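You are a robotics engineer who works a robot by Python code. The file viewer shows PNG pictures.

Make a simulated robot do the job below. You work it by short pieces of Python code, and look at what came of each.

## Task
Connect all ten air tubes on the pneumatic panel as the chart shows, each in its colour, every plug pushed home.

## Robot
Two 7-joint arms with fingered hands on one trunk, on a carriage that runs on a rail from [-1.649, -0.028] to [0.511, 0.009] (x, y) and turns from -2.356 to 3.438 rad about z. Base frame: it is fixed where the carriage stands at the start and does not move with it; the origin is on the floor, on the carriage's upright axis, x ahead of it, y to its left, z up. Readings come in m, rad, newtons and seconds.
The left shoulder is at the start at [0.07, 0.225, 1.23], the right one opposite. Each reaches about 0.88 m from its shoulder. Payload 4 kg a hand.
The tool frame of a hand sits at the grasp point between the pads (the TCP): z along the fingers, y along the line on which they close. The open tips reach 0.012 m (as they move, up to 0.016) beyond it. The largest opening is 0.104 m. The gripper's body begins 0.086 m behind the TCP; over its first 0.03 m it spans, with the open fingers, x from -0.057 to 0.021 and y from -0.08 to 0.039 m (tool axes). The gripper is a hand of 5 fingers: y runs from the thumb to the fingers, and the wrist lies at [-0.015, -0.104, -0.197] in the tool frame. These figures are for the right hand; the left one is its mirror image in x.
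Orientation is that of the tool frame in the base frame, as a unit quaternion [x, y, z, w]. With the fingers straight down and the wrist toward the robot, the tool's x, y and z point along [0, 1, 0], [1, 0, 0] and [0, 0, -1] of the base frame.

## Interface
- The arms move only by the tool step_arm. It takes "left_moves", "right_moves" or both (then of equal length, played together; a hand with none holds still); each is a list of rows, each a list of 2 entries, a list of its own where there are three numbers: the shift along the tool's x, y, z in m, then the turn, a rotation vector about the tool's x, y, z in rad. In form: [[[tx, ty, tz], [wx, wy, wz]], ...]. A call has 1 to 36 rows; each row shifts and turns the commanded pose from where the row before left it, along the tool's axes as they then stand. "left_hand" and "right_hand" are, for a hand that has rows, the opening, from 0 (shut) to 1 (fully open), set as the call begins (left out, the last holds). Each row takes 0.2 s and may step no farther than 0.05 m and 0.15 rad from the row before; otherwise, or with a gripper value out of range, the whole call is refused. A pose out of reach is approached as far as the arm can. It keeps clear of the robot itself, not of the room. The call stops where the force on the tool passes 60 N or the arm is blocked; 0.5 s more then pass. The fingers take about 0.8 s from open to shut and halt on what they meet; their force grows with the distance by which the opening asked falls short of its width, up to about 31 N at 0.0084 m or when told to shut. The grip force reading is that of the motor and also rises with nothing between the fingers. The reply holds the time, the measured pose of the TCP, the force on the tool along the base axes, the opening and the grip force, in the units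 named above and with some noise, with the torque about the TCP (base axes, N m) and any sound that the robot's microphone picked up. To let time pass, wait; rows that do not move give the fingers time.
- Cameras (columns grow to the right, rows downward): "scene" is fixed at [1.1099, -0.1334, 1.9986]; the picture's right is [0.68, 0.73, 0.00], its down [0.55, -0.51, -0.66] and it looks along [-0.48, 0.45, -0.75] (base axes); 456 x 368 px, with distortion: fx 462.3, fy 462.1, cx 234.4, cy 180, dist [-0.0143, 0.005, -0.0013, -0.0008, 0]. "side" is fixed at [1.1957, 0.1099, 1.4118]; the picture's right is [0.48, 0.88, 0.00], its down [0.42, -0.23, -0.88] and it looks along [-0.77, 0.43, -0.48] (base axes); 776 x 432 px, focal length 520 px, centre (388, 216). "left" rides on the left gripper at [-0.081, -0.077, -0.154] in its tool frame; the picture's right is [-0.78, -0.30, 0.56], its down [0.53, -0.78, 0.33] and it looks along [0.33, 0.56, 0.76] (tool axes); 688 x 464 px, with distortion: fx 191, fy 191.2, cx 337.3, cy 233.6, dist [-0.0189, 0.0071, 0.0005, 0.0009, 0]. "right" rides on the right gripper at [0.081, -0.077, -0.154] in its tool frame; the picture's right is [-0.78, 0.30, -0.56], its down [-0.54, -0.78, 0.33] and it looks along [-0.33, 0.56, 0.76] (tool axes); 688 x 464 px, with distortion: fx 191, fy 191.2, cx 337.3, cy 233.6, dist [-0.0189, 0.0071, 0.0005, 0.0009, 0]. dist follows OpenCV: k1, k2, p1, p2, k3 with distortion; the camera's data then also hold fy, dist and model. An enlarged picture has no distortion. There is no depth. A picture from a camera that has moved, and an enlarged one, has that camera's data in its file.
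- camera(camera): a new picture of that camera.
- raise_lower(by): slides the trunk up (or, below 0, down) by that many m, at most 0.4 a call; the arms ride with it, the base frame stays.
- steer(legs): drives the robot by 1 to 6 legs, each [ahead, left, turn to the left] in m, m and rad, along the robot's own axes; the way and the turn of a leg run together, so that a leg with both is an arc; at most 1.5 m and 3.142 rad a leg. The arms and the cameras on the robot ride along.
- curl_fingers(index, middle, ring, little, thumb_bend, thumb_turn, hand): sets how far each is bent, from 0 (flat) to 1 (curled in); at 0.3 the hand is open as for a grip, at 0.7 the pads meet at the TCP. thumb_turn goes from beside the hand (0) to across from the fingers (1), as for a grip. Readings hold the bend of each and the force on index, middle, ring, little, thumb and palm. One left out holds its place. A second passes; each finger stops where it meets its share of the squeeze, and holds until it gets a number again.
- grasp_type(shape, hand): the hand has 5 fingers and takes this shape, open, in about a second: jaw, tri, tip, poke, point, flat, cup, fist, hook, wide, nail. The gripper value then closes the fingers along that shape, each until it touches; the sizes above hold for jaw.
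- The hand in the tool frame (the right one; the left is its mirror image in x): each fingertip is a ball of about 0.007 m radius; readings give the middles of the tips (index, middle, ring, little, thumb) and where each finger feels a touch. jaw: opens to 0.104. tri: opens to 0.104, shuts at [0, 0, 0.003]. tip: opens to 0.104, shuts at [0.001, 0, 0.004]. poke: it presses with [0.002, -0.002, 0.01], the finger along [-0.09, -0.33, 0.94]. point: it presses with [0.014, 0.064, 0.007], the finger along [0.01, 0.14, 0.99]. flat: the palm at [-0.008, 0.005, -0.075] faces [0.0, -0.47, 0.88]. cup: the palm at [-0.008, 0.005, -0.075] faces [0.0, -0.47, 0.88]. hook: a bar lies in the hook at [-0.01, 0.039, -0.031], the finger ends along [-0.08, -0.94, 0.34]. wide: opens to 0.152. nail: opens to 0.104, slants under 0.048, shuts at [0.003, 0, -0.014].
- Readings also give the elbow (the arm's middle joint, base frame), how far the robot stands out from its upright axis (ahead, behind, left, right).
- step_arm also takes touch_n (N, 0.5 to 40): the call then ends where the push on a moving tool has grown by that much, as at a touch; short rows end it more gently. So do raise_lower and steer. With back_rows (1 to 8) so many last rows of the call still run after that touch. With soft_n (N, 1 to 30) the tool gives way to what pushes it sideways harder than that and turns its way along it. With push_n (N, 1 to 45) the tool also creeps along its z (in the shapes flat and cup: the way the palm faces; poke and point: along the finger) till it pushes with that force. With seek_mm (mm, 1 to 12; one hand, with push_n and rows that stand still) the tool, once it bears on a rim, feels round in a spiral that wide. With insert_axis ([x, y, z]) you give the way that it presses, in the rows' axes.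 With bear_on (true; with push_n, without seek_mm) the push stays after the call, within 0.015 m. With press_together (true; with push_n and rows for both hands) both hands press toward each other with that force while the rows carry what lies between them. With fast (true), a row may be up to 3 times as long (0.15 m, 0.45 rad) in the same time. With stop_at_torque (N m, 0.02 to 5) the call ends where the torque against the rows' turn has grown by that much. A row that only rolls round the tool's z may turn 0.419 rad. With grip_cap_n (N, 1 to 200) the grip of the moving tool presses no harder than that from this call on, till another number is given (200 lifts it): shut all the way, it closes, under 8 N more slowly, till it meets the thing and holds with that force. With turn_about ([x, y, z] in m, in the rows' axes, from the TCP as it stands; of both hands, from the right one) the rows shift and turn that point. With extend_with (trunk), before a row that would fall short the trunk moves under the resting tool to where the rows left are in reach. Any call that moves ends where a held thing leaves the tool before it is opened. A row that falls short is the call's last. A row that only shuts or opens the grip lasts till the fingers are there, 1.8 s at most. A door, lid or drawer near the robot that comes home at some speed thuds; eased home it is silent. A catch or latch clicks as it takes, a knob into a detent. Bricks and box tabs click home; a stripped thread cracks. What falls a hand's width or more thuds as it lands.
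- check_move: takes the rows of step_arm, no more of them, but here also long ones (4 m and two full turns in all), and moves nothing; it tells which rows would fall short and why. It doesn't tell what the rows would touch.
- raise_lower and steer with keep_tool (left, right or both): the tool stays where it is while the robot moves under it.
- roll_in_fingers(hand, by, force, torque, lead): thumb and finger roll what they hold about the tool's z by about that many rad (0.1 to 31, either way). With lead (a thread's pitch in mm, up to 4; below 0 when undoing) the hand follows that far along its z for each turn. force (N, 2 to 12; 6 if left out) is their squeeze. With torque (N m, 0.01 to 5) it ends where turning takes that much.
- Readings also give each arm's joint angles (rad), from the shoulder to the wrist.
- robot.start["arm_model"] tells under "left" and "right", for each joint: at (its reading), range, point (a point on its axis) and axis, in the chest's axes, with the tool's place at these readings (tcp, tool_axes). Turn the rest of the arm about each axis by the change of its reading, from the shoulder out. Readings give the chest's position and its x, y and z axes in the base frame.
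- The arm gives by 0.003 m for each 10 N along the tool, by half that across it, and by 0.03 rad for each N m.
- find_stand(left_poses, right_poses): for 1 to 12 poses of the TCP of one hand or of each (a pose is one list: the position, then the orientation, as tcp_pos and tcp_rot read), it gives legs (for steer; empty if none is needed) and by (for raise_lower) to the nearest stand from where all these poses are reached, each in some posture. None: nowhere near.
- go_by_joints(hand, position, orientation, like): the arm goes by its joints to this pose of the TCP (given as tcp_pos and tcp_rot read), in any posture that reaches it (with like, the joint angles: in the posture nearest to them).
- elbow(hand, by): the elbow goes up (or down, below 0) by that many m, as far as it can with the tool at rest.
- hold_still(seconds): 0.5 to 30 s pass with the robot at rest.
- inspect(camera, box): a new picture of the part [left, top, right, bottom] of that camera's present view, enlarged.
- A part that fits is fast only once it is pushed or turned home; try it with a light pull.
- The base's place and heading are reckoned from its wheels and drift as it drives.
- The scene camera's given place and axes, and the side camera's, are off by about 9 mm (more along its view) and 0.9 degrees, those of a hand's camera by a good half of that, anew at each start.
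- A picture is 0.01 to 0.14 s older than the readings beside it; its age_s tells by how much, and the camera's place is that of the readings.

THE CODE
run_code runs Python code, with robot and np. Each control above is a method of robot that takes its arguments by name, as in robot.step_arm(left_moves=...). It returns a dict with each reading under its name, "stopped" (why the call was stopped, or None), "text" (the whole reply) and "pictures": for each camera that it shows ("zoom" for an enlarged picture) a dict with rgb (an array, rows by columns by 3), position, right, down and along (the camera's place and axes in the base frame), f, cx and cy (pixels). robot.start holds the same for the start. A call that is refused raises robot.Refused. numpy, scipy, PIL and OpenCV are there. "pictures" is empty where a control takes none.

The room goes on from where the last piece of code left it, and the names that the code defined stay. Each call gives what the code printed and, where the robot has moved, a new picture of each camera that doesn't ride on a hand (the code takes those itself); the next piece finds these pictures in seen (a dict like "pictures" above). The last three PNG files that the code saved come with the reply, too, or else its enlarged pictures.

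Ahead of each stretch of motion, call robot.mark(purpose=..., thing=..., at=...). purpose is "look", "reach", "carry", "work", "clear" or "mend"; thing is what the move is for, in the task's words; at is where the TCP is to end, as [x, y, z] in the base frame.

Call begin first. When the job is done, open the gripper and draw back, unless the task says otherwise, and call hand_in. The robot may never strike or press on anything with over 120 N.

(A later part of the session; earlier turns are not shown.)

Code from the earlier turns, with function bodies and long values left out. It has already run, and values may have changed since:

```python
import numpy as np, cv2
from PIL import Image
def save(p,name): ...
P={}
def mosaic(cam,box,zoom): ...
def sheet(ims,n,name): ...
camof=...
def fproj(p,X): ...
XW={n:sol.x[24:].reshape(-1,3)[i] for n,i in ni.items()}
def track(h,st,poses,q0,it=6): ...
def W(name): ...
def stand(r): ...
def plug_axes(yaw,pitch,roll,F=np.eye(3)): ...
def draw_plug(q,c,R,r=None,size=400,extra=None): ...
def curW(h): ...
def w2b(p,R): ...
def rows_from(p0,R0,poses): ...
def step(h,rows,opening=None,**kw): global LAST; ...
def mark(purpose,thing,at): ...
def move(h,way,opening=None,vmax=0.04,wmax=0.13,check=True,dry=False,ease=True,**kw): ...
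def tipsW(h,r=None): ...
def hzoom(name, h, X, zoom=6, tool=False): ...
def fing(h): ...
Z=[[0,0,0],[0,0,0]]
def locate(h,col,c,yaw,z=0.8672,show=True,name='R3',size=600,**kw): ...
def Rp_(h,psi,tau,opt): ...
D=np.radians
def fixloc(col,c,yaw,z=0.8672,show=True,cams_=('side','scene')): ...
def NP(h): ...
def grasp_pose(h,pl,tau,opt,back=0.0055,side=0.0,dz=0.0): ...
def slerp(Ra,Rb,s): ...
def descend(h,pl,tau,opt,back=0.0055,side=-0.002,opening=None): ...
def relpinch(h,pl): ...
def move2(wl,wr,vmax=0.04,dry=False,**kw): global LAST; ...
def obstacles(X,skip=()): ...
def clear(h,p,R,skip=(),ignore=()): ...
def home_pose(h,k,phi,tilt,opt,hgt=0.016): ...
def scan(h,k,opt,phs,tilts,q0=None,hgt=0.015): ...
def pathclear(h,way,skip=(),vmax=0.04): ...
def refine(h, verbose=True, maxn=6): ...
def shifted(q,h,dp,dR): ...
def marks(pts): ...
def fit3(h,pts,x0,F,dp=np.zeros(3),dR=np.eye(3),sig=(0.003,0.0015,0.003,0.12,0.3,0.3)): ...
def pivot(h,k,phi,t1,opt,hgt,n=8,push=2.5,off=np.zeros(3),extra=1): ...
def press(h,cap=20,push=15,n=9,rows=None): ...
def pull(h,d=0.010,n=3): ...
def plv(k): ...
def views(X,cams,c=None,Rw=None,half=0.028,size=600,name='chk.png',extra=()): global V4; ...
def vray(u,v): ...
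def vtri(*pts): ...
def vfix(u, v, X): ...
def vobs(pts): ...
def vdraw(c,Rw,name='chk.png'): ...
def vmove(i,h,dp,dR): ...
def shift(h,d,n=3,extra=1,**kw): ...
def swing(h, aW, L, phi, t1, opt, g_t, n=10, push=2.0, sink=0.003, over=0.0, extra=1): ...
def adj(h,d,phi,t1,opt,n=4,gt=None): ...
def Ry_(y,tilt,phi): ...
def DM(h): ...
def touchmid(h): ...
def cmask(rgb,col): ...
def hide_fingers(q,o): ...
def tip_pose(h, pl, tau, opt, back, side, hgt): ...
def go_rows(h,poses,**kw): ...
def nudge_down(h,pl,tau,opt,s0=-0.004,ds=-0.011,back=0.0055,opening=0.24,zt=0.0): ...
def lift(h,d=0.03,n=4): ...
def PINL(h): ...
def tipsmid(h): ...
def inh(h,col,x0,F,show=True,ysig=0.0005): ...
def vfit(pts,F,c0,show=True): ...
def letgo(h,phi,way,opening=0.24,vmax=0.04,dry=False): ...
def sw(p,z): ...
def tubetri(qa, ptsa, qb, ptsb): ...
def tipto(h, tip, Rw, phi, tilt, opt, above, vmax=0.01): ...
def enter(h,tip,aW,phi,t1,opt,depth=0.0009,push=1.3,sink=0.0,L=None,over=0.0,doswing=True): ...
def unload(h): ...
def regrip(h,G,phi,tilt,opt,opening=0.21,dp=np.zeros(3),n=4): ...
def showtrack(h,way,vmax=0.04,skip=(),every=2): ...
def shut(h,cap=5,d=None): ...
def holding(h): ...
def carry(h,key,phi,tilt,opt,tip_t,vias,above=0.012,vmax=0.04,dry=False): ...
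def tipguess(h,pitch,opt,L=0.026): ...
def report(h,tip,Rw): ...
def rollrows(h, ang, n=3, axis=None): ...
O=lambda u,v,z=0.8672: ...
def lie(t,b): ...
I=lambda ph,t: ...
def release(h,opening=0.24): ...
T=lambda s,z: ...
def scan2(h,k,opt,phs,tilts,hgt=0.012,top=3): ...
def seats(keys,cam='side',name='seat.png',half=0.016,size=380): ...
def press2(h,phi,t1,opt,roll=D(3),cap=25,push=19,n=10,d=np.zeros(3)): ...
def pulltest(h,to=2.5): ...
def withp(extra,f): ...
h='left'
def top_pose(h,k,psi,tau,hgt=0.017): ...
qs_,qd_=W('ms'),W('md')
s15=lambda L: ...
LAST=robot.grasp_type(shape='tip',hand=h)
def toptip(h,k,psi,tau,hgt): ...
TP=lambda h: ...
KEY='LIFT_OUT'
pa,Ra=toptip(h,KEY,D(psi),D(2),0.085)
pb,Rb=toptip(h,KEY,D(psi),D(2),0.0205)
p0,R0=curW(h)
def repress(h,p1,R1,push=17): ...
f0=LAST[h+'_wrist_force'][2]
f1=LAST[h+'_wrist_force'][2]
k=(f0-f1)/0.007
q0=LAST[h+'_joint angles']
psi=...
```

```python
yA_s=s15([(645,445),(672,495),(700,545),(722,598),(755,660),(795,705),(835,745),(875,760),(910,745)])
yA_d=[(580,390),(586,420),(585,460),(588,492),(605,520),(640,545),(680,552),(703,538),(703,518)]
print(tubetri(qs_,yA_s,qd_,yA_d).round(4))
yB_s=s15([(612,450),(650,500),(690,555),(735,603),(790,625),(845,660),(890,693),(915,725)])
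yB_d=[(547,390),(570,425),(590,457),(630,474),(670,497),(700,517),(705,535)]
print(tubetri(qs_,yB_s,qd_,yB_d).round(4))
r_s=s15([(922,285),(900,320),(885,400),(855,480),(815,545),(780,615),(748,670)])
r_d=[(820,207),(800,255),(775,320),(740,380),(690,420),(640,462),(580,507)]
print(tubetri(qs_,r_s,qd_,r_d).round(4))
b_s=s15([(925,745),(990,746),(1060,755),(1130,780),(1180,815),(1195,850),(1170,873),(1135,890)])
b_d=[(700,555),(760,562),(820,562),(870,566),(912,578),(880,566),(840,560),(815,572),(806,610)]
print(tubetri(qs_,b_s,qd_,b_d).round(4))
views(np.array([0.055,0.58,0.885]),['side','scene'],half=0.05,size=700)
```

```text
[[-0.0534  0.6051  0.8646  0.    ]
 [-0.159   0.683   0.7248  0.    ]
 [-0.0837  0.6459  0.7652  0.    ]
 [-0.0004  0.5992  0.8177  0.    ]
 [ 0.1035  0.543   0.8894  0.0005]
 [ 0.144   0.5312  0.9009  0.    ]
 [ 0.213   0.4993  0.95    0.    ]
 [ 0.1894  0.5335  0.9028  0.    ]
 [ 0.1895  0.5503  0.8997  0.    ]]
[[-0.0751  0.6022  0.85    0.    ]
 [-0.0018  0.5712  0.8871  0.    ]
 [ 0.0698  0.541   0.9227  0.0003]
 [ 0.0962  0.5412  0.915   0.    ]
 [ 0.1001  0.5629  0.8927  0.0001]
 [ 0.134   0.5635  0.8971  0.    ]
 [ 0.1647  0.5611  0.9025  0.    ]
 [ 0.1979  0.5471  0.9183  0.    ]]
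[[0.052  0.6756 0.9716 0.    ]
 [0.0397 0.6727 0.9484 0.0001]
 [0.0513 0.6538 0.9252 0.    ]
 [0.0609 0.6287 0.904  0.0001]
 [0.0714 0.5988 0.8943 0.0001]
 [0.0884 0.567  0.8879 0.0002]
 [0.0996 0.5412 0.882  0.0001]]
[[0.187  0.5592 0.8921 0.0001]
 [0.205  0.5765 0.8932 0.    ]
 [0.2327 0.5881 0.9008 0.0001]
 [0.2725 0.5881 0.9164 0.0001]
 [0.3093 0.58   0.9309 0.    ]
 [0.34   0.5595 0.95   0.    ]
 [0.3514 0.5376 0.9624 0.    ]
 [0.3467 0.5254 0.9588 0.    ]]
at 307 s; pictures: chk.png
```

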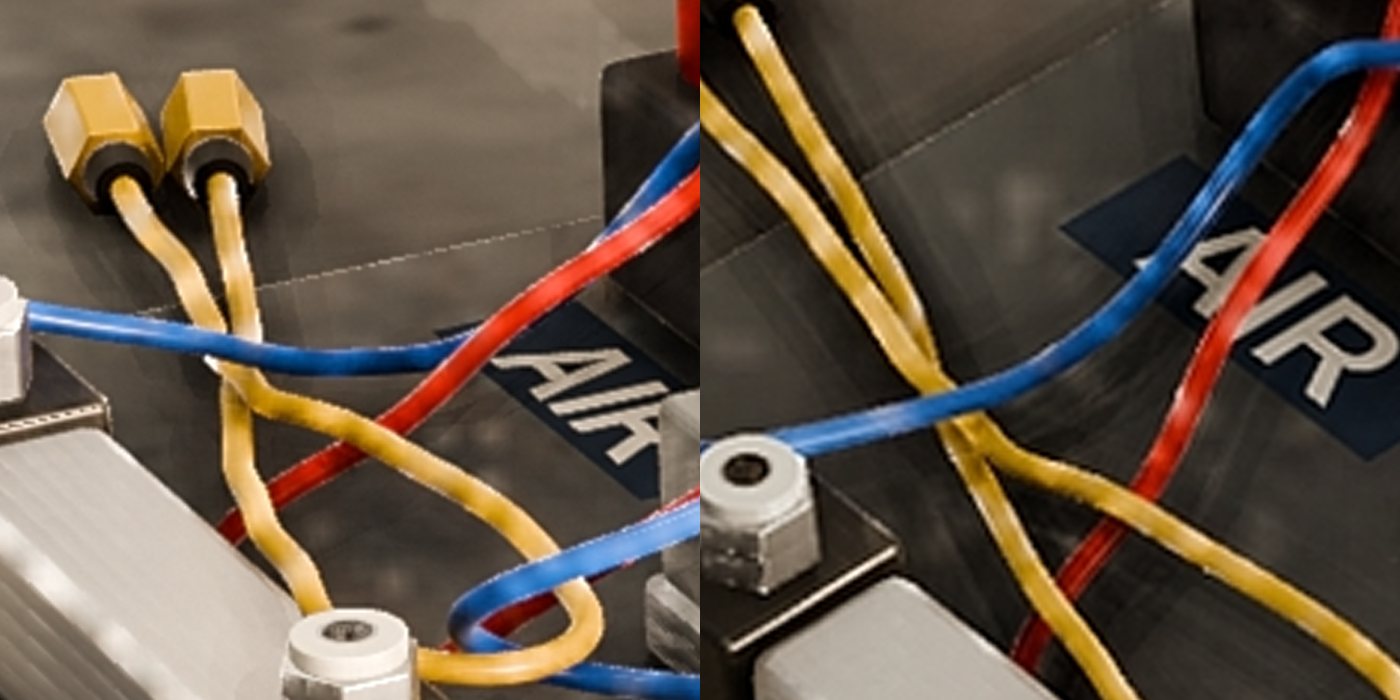

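```python
p0,R0=curW(h)
mark('clear','plug in LIFT OUT',p0+[0,0,0.07])
step(h,[Z,Z],opening=0.32)
p0,R0=curW(h); R1=Rp_(h,D(-12),D(-3),1)
mark('mend','blue tube lying across the yellow one',[0.0,0.55,1.0])
move(h,[(p0+[0,0,0.03],R0),(p0+[-0.004,0.002,0.068],R0),(np.array([0.03,0.47,1.015]),slerp(R0,R1,0.6)),(np.array([0.0,0.55,1.0]),R1)])
P['md']=mosaic('side',[240,130,440,240],6); camof['md']='side'; save(P['md'],'md.png')
P['ms']=mosaic('scene',[120,80,260,170],6); camof['ms']='scene'
Image.fromarray(cv2.resize(P['ms']['rgb'],None,fx=1.5,fy=1.5,interpolation=cv2.INTER_CUBIC)).save('ms.png')
hzoom('h1',h,np.array([0.06,0.56,0.9]),zoom=1.8); Image.fromarray(cv2.resize(P['h1']['rgb'],None,fx=1.6,fy=1.6,interpolation=cv2.INTER_CUBIC)).save('l.png')
```

```text
t 309.2 stopped None | pos [0.0785, 0.4072, 0.9377] F [-0.7, -1.1, 0.8] T [0.04, 0.0, 0.02] open 0.0346 grip 0.1
   q [0.061, 0.808, -0.639, 2.197, 0.569, -1.026, 0.216] elbow [-0.29, 0.1829, 1.1164] chest [0.148, 0.0009, 1.361] base [0.1468, 0.0027, 1.384]
    ["left joints allow a turn about the tool's z of: [3.84, -1.92]", 'stops so far: 1, the hardest at 72 N']
t 311.5 stopped None | pos [0.0021, 0.5515, 0.9987] F [1.0, -0.5, 0.1] T [0.05, 0.01, -0.03] open 0.0347 grip 0.1
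   q [0.284, 0.703, -0.473, 2.051, 0.375, -1.389, 0.616] elbow [-0.2527, 0.2391, 1.1119] chest [0.148, 0.001, 1.361] base [0.1468, 0.0027, 1.384]
    ["left joints allow a turn about the tool's z of: [3.84, -1.396]", 'stops so far: 1, the hardest at 72 N']
at 312 s; pictures: scene, side, md.png, ms.png, l.png
```

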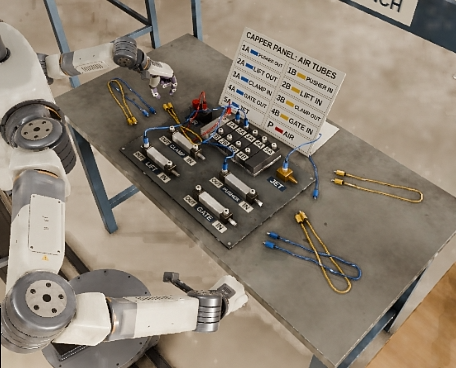

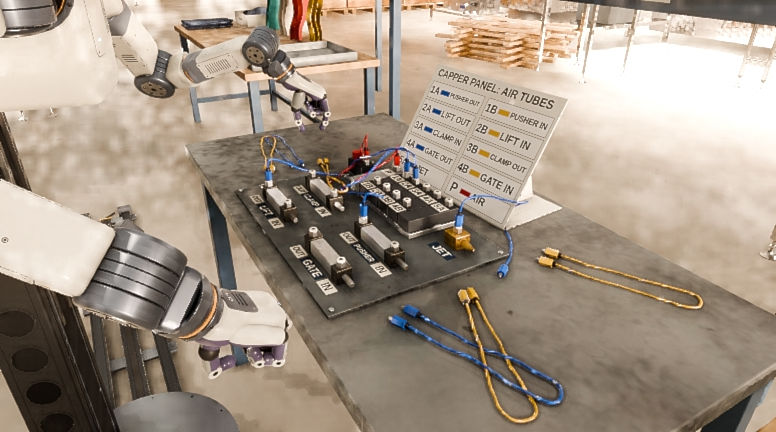

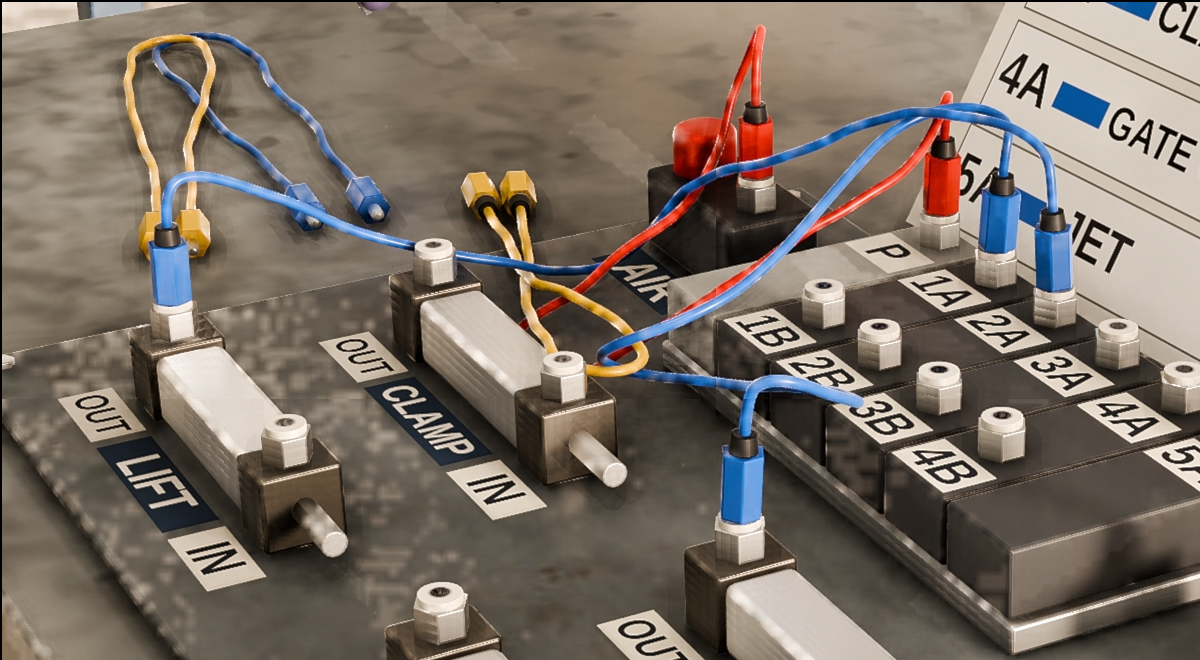

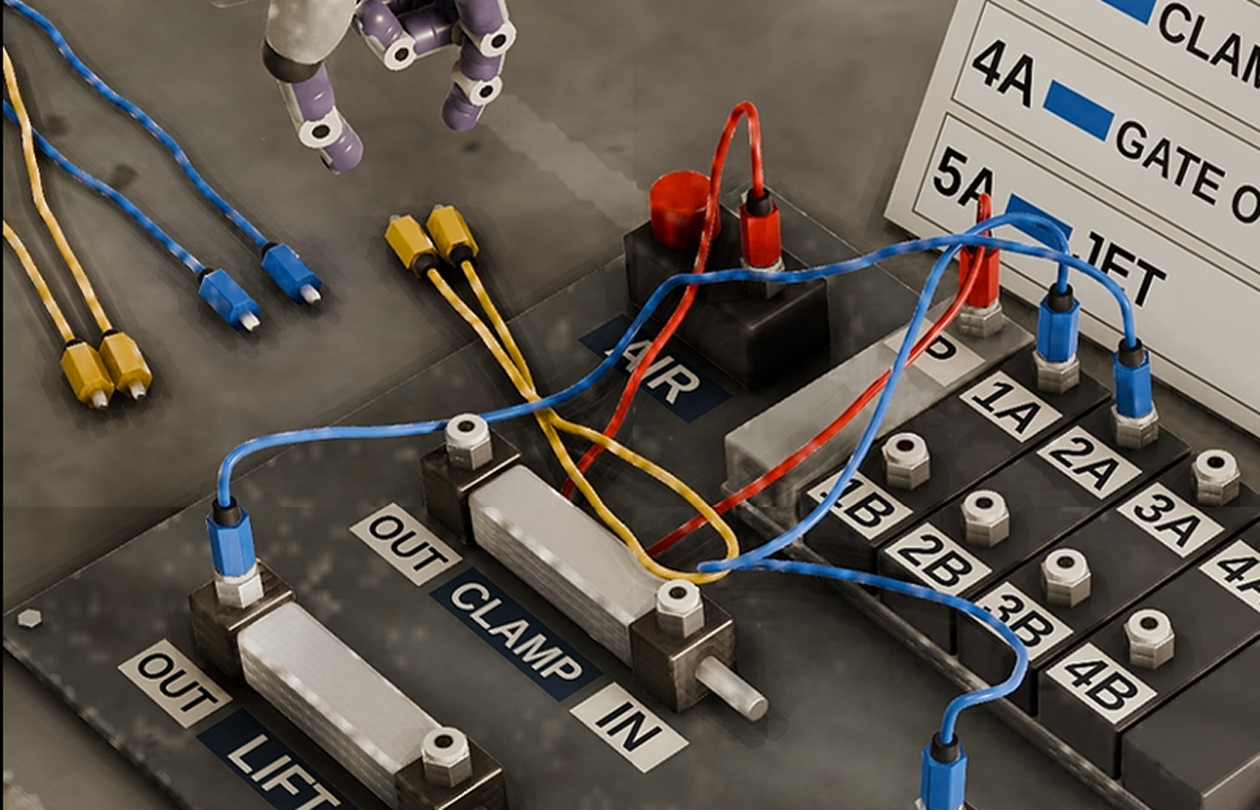

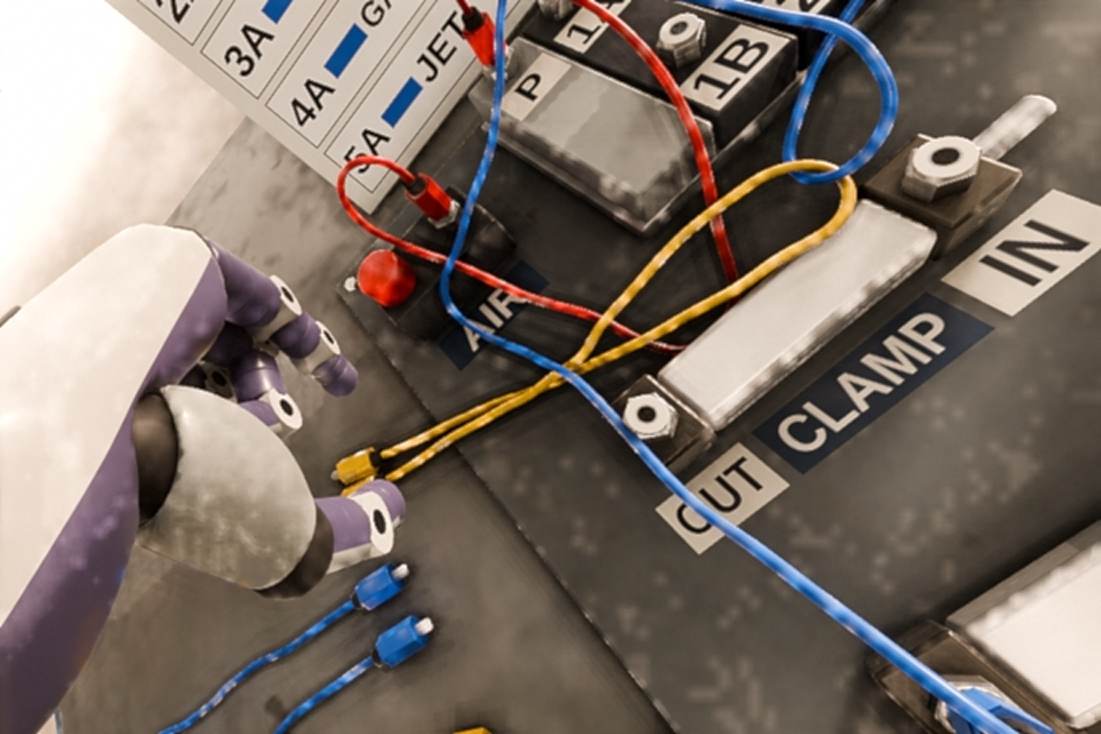

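```python
c1=locate(h,'y',np.array([-0.102,0.450,0.8672]),D(-18),name='R1',show=False)
c2=locate(h,'y',np.array([-0.095,0.468,0.8672]),D(-10),name='R2',show=False)
d1=locate(h,'b',np.array([-0.098,0.517,0.8672]),D(-5),name='R3',show=False)
d2=locate(h,'b',np.array([-0.095,0.545,0.8672]),D(-5),name='R4',show=False)
f1=fixloc('y',np.array([-0.102,0.450,0.8672]),D(-18),show=False,cams_=('scene',))
f2=fixloc('y',np.array([-0.095,0.468,0.8672]),D(-10),show=False,cams_=('scene',))
sheet([draw_plug(W(n),x[:3],plug_axes(*x[3:6]),size=450,r=200) for n,x in (('R1',c1),('R2',c2),('R3',d1),('R4',d2))]+[draw_plug(W('Sscene'),x[:3],plug_axes(*x[3:6]),size=450) for x in (f1,f2)],3,'chk.png')
```

```text
plug [-0.0991  0.4494  0.8672 -0.1919  0.0001 -0.0029] yaw -11.0 err 0.0006
plug [-0.0942  0.4649  0.8672 -0.1533  0.0001 -0.0036] yaw -8.8 err 0.00059
plug [-0.098   0.518   0.8672 -0.0793  0.0002 -0.0143] yaw -4.5 err 0.00014
plug [-0.0946  0.5467  0.8672 -0.1112 -0.0008 -0.0226] yaw -6.4 err 0.00024
plug [-0.1005  0.4484  0.8672 -0.2844  0.0008  0.0011] yaw -16.3 err 0.00044
plug [-0.0952  0.4636  0.8672 -0.2699  0.0006 -0.0066] yaw -15.5 err 0.00058
at 312 s; pictures: chk.png
```

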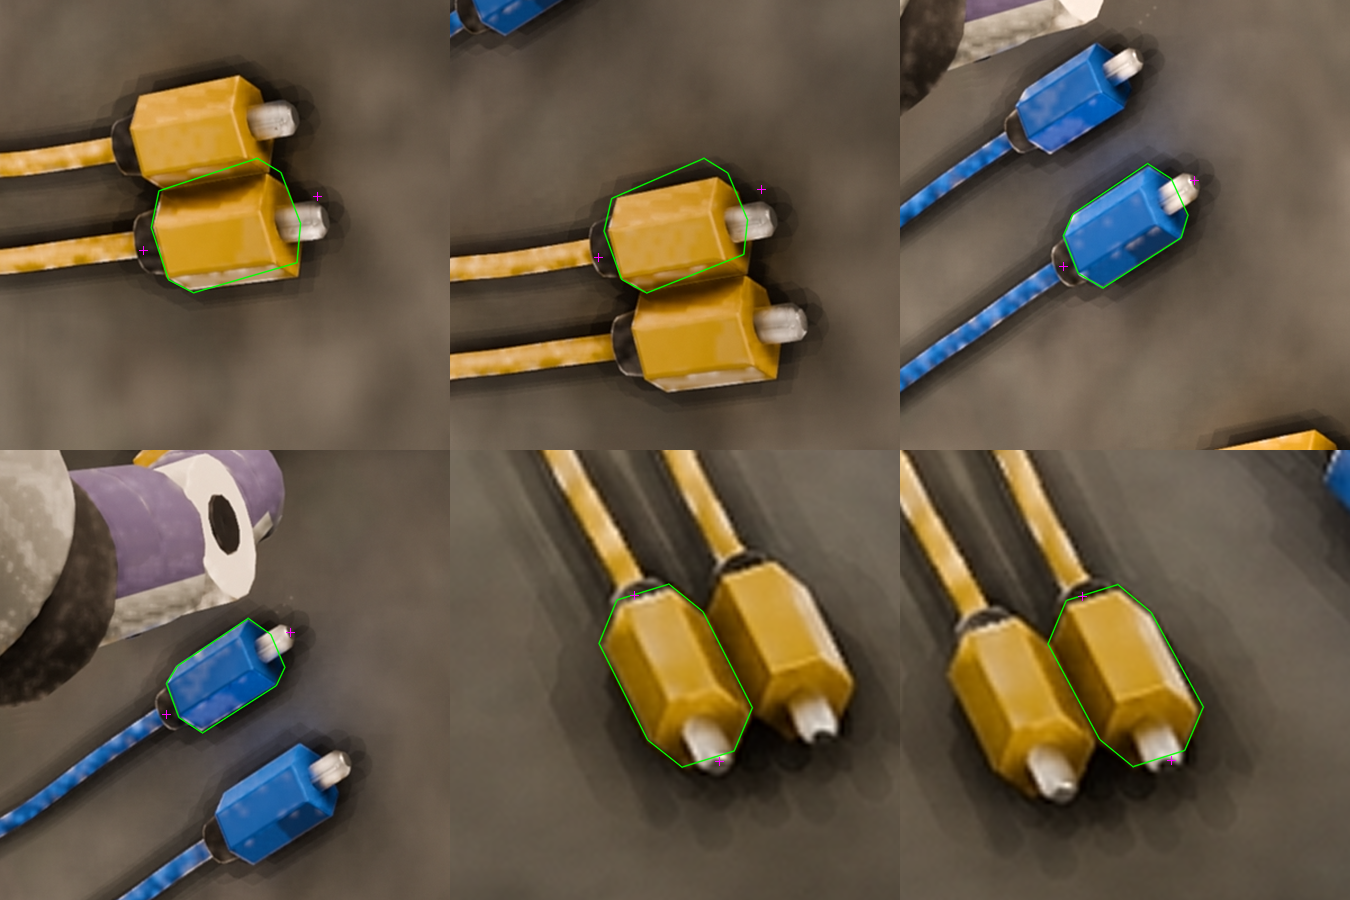

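```python
psi=D(-20); a=np.array([np.cos(psi),np.sin(psi),0]); n_=np.array([-a[1],a[0],0])
gm=np.array([-0.0976,0.4561,0.86]); G=gm-0.0245*a
R1=Rp_(h,psi,D(7),1); IT=np.array([-0.001,0.0375,0.003])
mark('reach','yellow plug for LIFT IN',G+[0,0,0.012]-R1@IT)
LAST=robot.grasp_type(shape='nail',hand=h)
move(h,[(G+[0.02,0.02,0.095]-R1@IT,R1),(G+[0,0,0.036]-R1@IT,R1)],opening=0.6); fing(h); print(LAST[h+'_fingertips'])
hzoom('h1',h,G+[0,0,0.01],zoom=3.5); q=W('h1'); im=q['rgb'].copy()
t=tipsW(h)[0]
for X,c in ((np.r_[t[:2],0.867],(255,0,255)),(G+[0,0,0.007],(0,255,0))):
    u,v=fproj(q,X)[0]; cv2.drawMarker(im,(int(u),int(v)),c,cv2.MARKER_CROSS,13,1)
Image.fromarray(cv2.resize(im,None,fx=1.6,fy=1.6,interpolation=cv2.INTER_CUBIC)).save('l.png')
```

```text
t 314.5 stopped None | pos [-0.1356, 0.4286, 0.8988] F [0.2, 0.6, 0.0] T [0.0, 0.03, 0.02] open 0.0618 grip 0.2
   q [-0.593, 1.084, -0.031, 2.03, 0.719, -0.569, 0.428] elbow [-0.3705, 0.096, 1.2144] chest [0.1484, 0.0021, 1.3603] base [0.1468, 0.0027, 1.384]
    ["left joints allow a turn about the tool's z of: [0.175, -2.269]", 'stops so far: 1, the hardest at 72 N']
   tips [0.0001, 0.0381, -0.0041] [-0.0001, -0.0388, -0.0037] ff [0.0, 0.0, 0.0, 0.1, 0.0, 0.0] tipsW [[-0.124, 0.4641, 0.9028], [-0.1497, 0.3916, 0.9026]]
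[[0.0001, 0.0381, -0.0041], [0.0093, -0.0031, -0.0468], [0.0255, -0.0069, -0.0548], [0.0357, -0.0081, -0.0604], [-0.0001, -0.0388, -0.0037]]
at 315 s; pictures: scene, side, l.png
```

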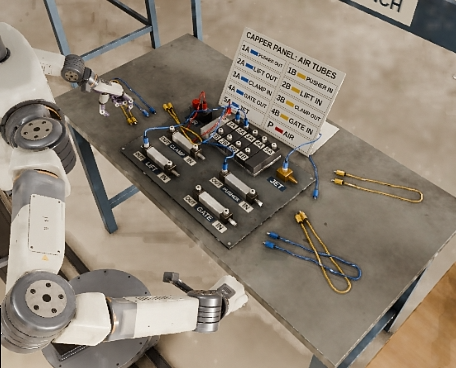

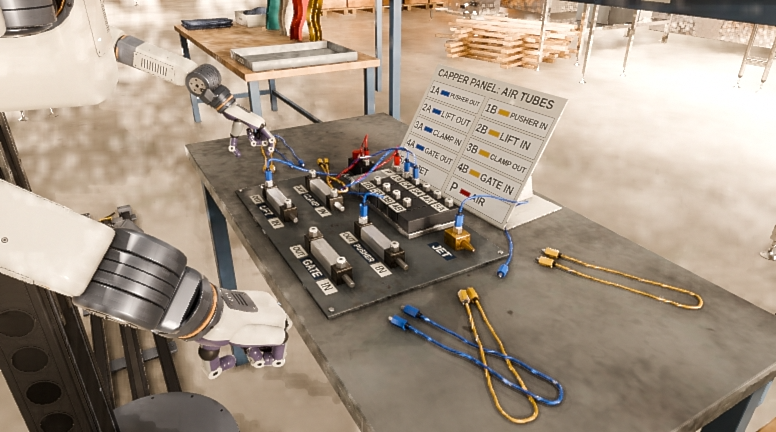

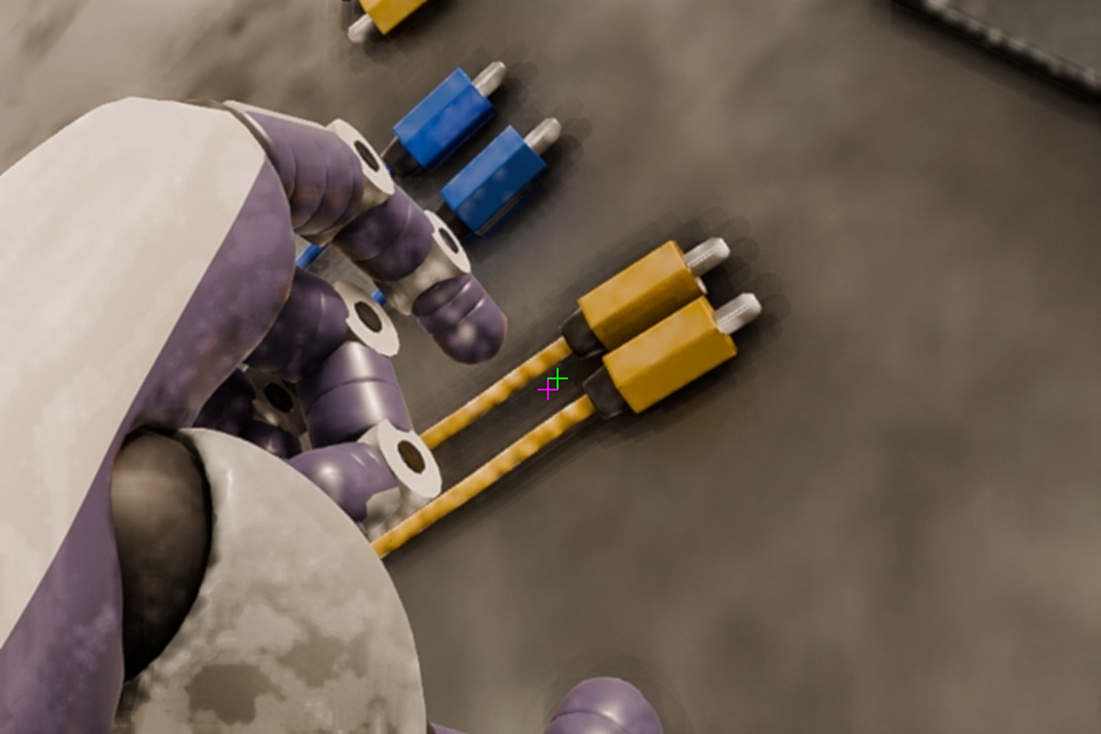

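```python
IT=np.array(LAST[h+'_fingertips'][0])
T=lambda s,z,f=0.0:(G+f*a+s*n_+[0,0,z]-R1@IT,R1)
poses=[T(0,0.032),T(0,0.021),T(0,0.0145),T(-0.0005,0.0112),T(-0.003,0.0102),T(-0.009,0.010),T(-0.016,0.010),T(-0.023,0.010),T(-0.028,0.010),T(-0.029,0.010)]
rows=rows_from(*curW(h),poses); print(robot.check_move(left_moves=rows)['text'][:200])
step(h,rows,touch_n=4); fing(h)
c1=locate(h,'y',np.array([-0.108,0.426,0.8672]),D(-20),name='R1',show=False,hide=hide_fingers)
hzoom('h1',h,G+[0,-0.02,0.01],zoom=3.5); q=W('h1')
sheet([cv2.resize(q['rgb'],(890,600),interpolation=cv2.INTER_CUBIC),draw_plug(W('R1'),c1[:3],plug_axes(*c1[3:6]),size=600,r=230)],2,'l.png')
```

```text
every row is in reach
left fingertips at the last pose, as now bent (base frame): [[-0.13, 0.438, 0.87], [-0.157, 0.405, 0.912], [-0.175, 0.407, 0.918], [-0.186, 0.41, 0.922], [-0.156, 0.366, 0.87]]
t 317.7 stopped None | pos [-0.1418, 0.4016, 0.8666] F [0.2, -0.4, 0.5] T [-0.06, -0.03, 0.01] open 0.0618 grip 0.1
   q [-0.658, 1.045, -0.056, 1.983, 0.684, -0.473, 0.393] elbow [-0.3641, 0.0806, 1.2118] chest [0.1485, 0.0021, 1.3603] base [0.1468, 0.0027, 1.384]
    ["left joints allow a turn about the tool's z of: [0.175, -2.443]", 'stops so far: 1, the hardest at 72 N']
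   tips [0.0001, 0.0381, -0.0041] [-0.0001, -0.0388, -0.0037] ff [0.0, 0.0, 0.0, 0.1, 0.0, 0.1] tipsW [[-0.1299, 0.437, 0.8704], [-0.1562, 0.3648, 0.8705]]
plug [-0.1068  0.4239  0.8672 -0.2447 -0.0013  0.0161] yaw -14.0 err 7e-05
at 318 s; pictures: scene, side, l.png
```

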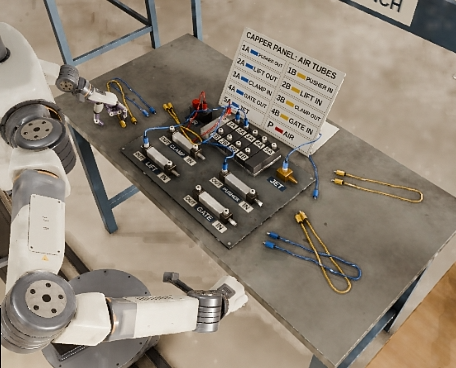

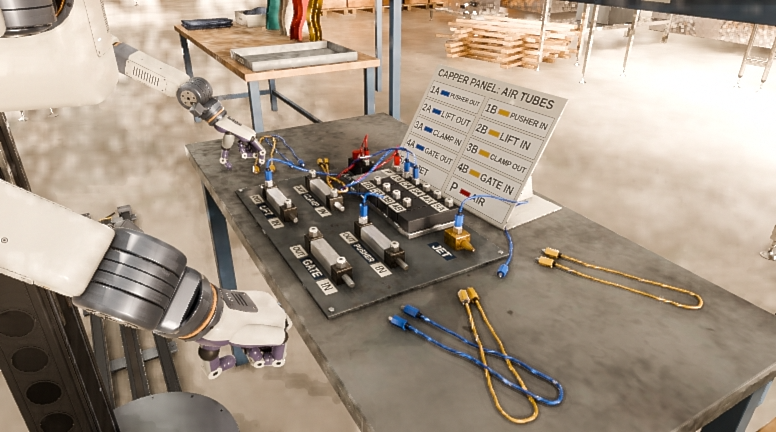

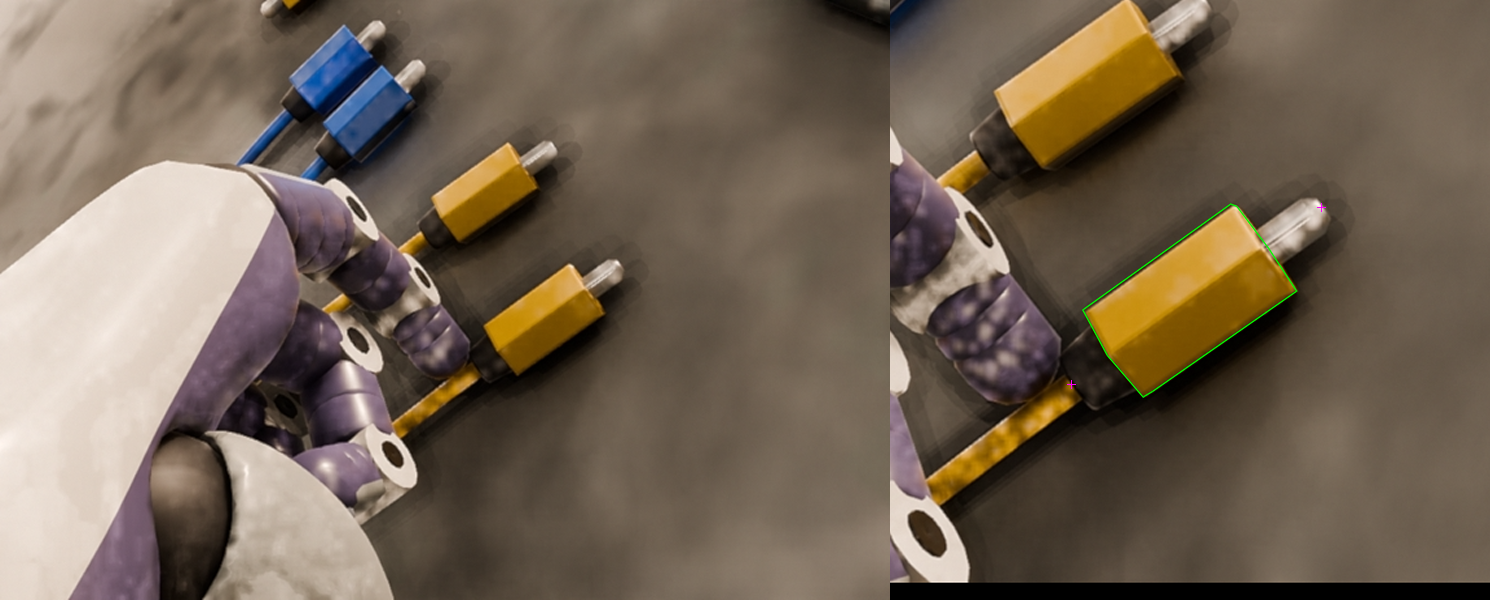

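```python
c2=locate(h,'y',np.array([-0.095,0.4637,0.8672]),D(-20),name='R2',show=False,hide=hide_fingers)
print('spacing',np.linalg.norm((c2-c1)[:2]))
pl=c1; tau=D(8)
pA,RA=tip_pose(h,pl,tau,1,0.012,-0.017,0.033)
go_rows(h,[(curW(h)[0]*0.6+pA*0.4,slerp(curW(h)[1],RA,0.4)),(pA,RA)])
move(h,[tip_pose(h,pl,tau,1,0.0055,-0.003,0.028)],opening=0.24,vmax=0.008); fing(h)
pl=locate(h,'y',pl[:3],pl[3],hide=hide_fingers); relpinch(h,pl)
```

```text
plug [-0.093   0.4655  0.8672 -0.309  -0.0012  0.0326] yaw -17.7 err 0.00045
spacing 0.04383510428135872
t 318.5 stopped None | pos [-0.1211, 0.4115, 0.8781] F [0.1, -0.4, -0.9] T [-0.03, 0.01, 0.01] open 0.0618 grip 0.1
   q [-0.611, 0.909, -0.012, 2.049, 0.564, -0.635, 0.489] elbow [-0.3463, 0.0604, 1.1766] chest [0.1486, 0.0013, 1.3609] base [0.1468, 0.0027, 1.384]
    ["left joints allow a turn about the tool's z of: [0.349, -2.269]", 'stops so far: 1, the hardest at 72 N']
t 319.8 stopped None | pos [-0.112, 0.4232, 0.8724] F [0.3, -0.4, -0.2] T [0.0, -0.01, -0.01] open 0.0257 grip 0.1
   q [-0.527, 0.892, -0.073, 2.014, 0.562, -0.653, 0.473] elbow [-0.3378, 0.074, 1.1671] chest [0.1477, 0.0026, 1.3606] base [0.1468, 0.0027, 1.384]
    ["left joints allow a turn about the tool's z of: [0.349, -2.269]", 'stops so far: 1, the hardest at 72 N']
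   tips [-0.0033, 0.0193, -0.0139] [-0.0026, -0.021, -0.016] ff [0.1, 0.0, 0.0, 0.1, 0.0, 0.0] tipsW [[-0.1066, 0.441, 0.8867], [-0.1176, 0.4022, 0.8886]]
plug [-0.1077  0.4237  0.8672 -0.2612 -0.0005 -0.0177] yaw -15.0 err 6e-05
pinch rel. to plug (mm): along -3.7 side -3.1 up 20.4
at 320 s; pictures: scene, side, chk.png
```

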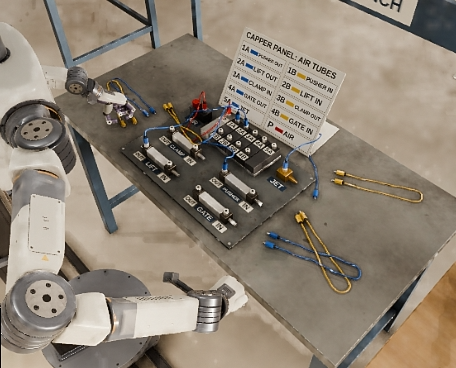

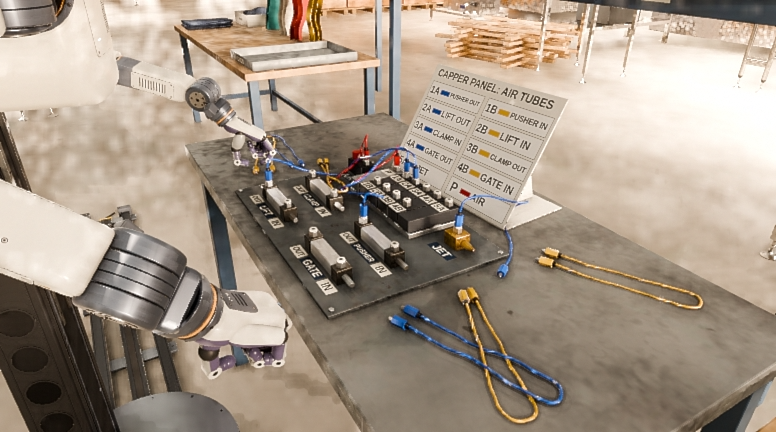

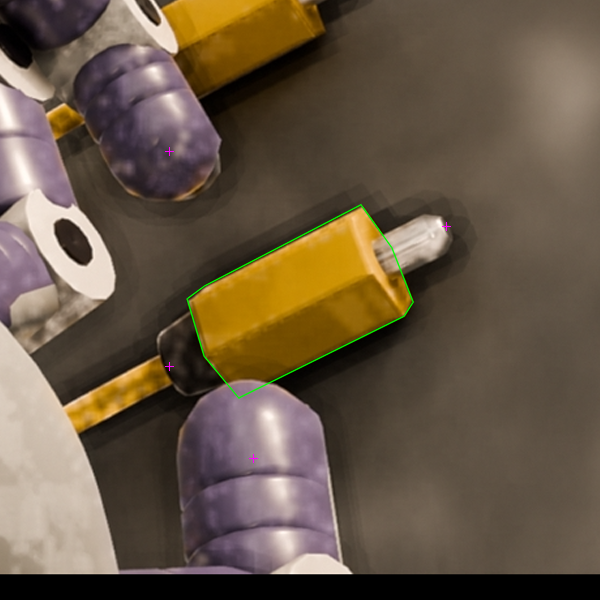

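```python
descend(h,pl,tau,1,back=0.0068,side=-0.0025)
pl=locate(h,'y',pl[:3],pl[3],hide=hide_fingers); relpinch(h,pl)
m=(tipsW(h)[[0,4]].mean(0)-pl[:3])@np.array([np.cos(pl[3]),np.sin(pl[3]),0])
if -0.0075<m<-0.004:
    shut(h,5); lift(h,0.03); print(holding(h))
    views(curW(h)[0]+[0,0,0.012],['left','scene'],half=0.035)
```

```text
t 321.4 stopped stopped in row 5 (left hand): the force on the tool changed by as much as was asked; the commanded pose now lies on the row's line, as far along as the tool got | pos [-0.1136, 0.4256, 0.8617] F [-0.9, -0.7, -0.7] T [-0.05, -0.02, 0.0] open 0.026 grip 0.0
   q [-0.51, 0.887, -0.101, 1.976, 0.567, -0.623, 0.452] elbow [-0.3312, 0.0731, 1.1625] chest [0.1478, 0.0025, 1.3605] base [0.1468, 0.0027, 1.384]
    ["left joints allow a turn about the tool's z of: [0.349, -2.269]", 'stops so far: 1, the hardest at 72 N', "stopped in row 5 (left hand): the force on the tool changed by as much as was asked; the commanded pose now lies on the row's line, as far along as the tool got"]
   tips [-0.0021, 0.0197, -0.014] [-0.0026, -0.021, -0.016] ff [0.1, 0.0, 0.0, 0.1, 0.0, 0.0] tipsW [[-0.1092, 0.4441, 0.8759], [-0.1193, 0.4046, 0.8779]]
plug [-0.1067  0.4237  0.8672 -0.2645 -0.0006 -0.0215] yaw -15.2 err 8e-05
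pinch rel. to plug (mm): along -7.4 side -1.3 up 9.7
t 323.5 stopped None | pos [-0.1128, 0.4249, 0.8624] F [-0.5, -0.4, 3.9] T [-0.02, 0.03, -0.01] open 0.0074 grip 4.8
   q [-0.513, 0.888, -0.098, 1.979, 0.569, -0.625, 0.452] elbow [-0.3353, 0.0729, 1.1606] chest [0.1479, 0.0022, 1.3606] base [0.1468, 0.0027, 1.384]
    ['left_touch: [[0.0016, 0.0039, -0.0084], -, -, -, [0.001, -0.0074, -0.0064]]', "left joints allow a turn about the tool's z of: [0.349, -2.269]", 'stops so far: 1, the hardest at 72 N']
   tips [-0.0048, 0.0095, -0.0145] [-0.003, -0.0133, -0.0159] ff [4.8, 0.0, 0.0, 0.0, 5.3, 0.0] tipsW [[-0.1084, 0.4328, 0.8774], [-0.1162, 0.4113, 0.8785]]
t 324.6 stopped stopped in row 4 (left hand): the held thing left the tool; the commanded pose is now the measured one | pos [-0.1135, 0.4239, 0.872] F [-0.7, 0.2, 0.8] T [0.0, 0.01, 0.02] open 0.0001 grip 4.7
   q [-0.527, 0.902, -0.079, 2.009, 0.574, -0.642, 0.464] elbow [-0.3389, 0.0741, 1.1651] chest [0.1477, 0.0029, 1.3606] base [0.1468, 0.0027, 1.384]
    ["left joints allow a turn about the tool's z of: [0.349, -2.269]", 'stops so far: 1, the hardest at 72 N', 'stopped in row 4 (left hand): the held thing left the tool; the commanded pose is now the measured one']
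   tips [-0.0041, 0.0049, -0.0126] [-0.0024, -0.0076, -0.0155] ff [0.1, 0.0, 0.1, 0.0, 0.0, 0.1] tipsW [[-0.1107, 0.4275, 0.8851], [-0.1159, 0.4159, 0.8877]]
False
at 325 s; pictures: scene, side, chk.png
```

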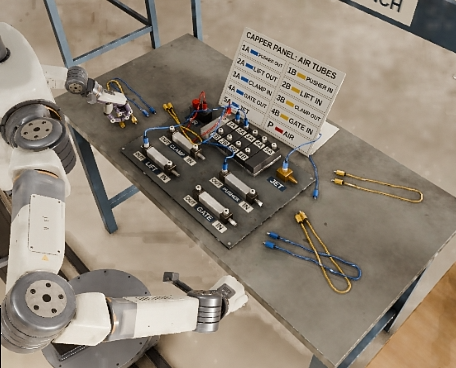

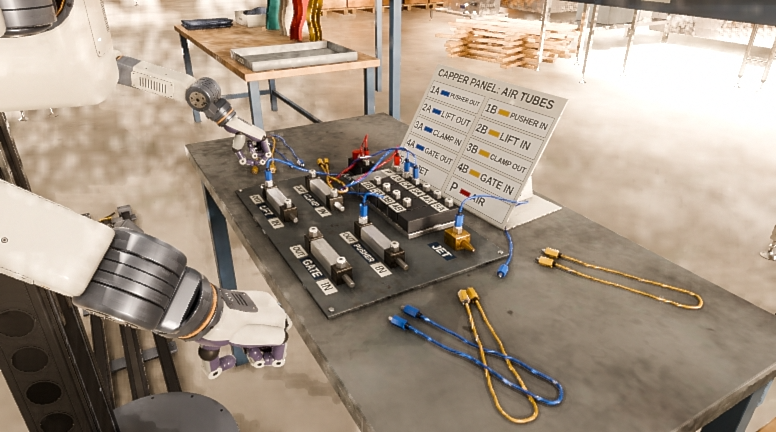

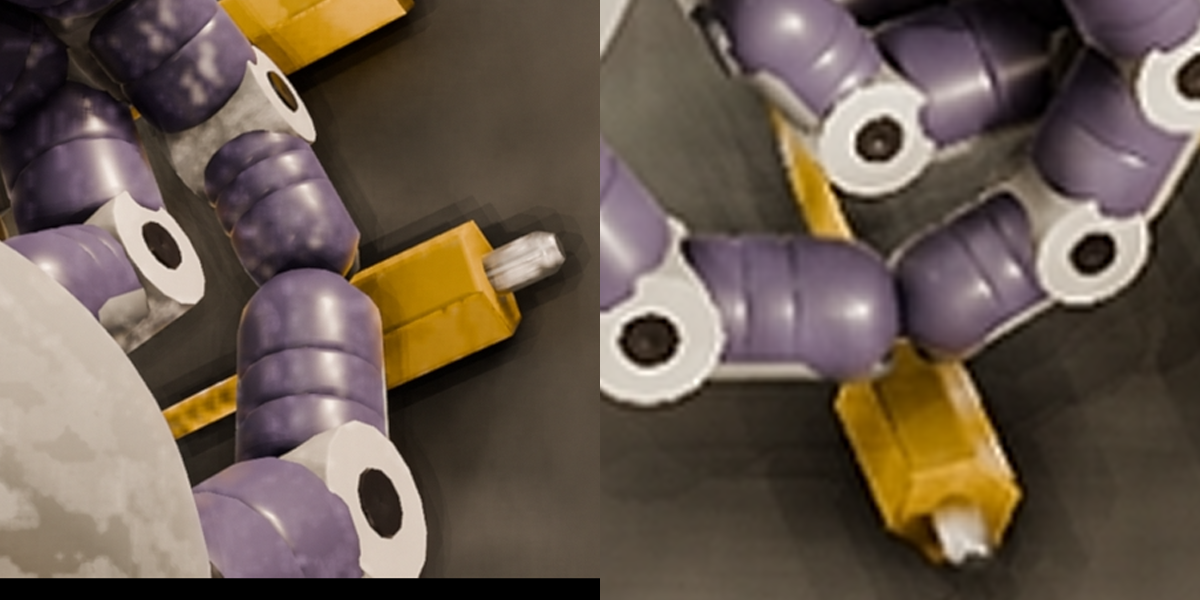

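```python
pl=locate(h,'y',pl[:3],pl[3],hide=hide_fingers); relpinch(h,pl)
mark('mend','yellow plug for LIFT IN',grasp_pose(h,pl,tau,1)[0])
p0,R0=curW(h); p1,R1=tip_pose(h,pl,tau,1,0.0062,-0.0025,0.025)
step(h,[Z]+rows_from(p0,R0,[(p1,R1)]),opening=0.24); fing(h)
pl=locate(h,'y',pl[:3],pl[3],hide=hide_fingers); relpinch(h,pl)
go_rows(h,[tip_pose(h,pl,tau,1,0.0062,-0.0025,z) for z in (0.022,0.0185,0.015,0.012,0.009,0.0065,0.004,0.002)],touch_n=4); fing(h)
pl=locate(h,'y',pl[:3],pl[3],hide=hide_fingers); relpinch(h,pl)
```

```text
plug [-0.1081  0.4213  0.8672 -0.3087  0.     -0.0052] yaw -17.7 err 4e-05
pinch rel. to plug (mm): along -5.1 side -0.9 up 19.2
t 326.1 stopped None | pos [-0.1127, 0.422, 0.87] F [0.3, -0.2, -0.9] T [-0.01, -0.01, 0.04] open 0.0254 grip 0.0
   q [-0.522, 0.941, -0.105, 1.995, 0.618, -0.606, 0.426] elbow [-0.3444, 0.0829, 1.1787] chest [0.1475, 0.0028, 1.3605] base [0.1468, 0.0026, 1.384]
    ["left joints allow a turn about the tool's z of: [0.349, -2.269]", 'stops so far: 1, the hardest at 72 N']
   tips [-0.0014, 0.0205, -0.0139] [-0.0036, -0.0202, -0.0142] ff [0.0, 0.0, 0.0, 0.0, 0.0, 0.1] tipsW [[-0.1078, 0.4412, 0.884], [-0.1179, 0.4017, 0.8845]]
plug [-0.1073  0.4203  0.8672 -0.3069 -0.0003 -0.0169] yaw -17.6 err 5e-05
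pinch rel. to plug (mm): along -5.7 side -0.6 up 17.1
t 328.3 stopped stopped in row 8 (left hand): the force on the tool changed by as much as was asked; the commanded pose now lies on the row's line, as far along as the tool got | pos [-0.1108, 0.4213, 0.853] F [-0.1, -0.7, 0.4] T [-0.03, 0.01, 0.03] open 0.0259 grip 0.0
   q [-0.494, 0.918, -0.147, 1.948, 0.613, -0.574, 0.398] elbow [-0.3395, 0.0804, 1.1666] chest [0.1479, 0.0024, 1.3605] base [0.1468, 0.0027, 1.384]
    ['left_touch: [-, -, -, -, [0.0019, -0.0236, -0.0066]]', "left joints allow a turn about the tool's z of: [0.349, -2.443]", 'stops so far: 1, the hardest at 72 N', "stopped in row 8 (left hand): the force on the tool changed by as much as was asked; the commanded pose now lies on the row's line, as far along as the tool got"]
   tips [-0.0014, 0.0205, -0.0139] [-0.0012, -0.0217, -0.015] ff [0.0, 0.1, 0.1, 0.0, 1.1, 0.0] tipsW [[-0.1057, 0.4404, 0.867], [-0.1191, 0.4004, 0.868]]
plug [-0.1081  0.4207  0.8672 -0.3722 -0.0003  0.0301] yaw -21.3 err 0.00014
pinch rel. to plug (mm): along -3.9 side -1.6 up 0.3
at 328 s; pictures: scene, side, chk.png
```

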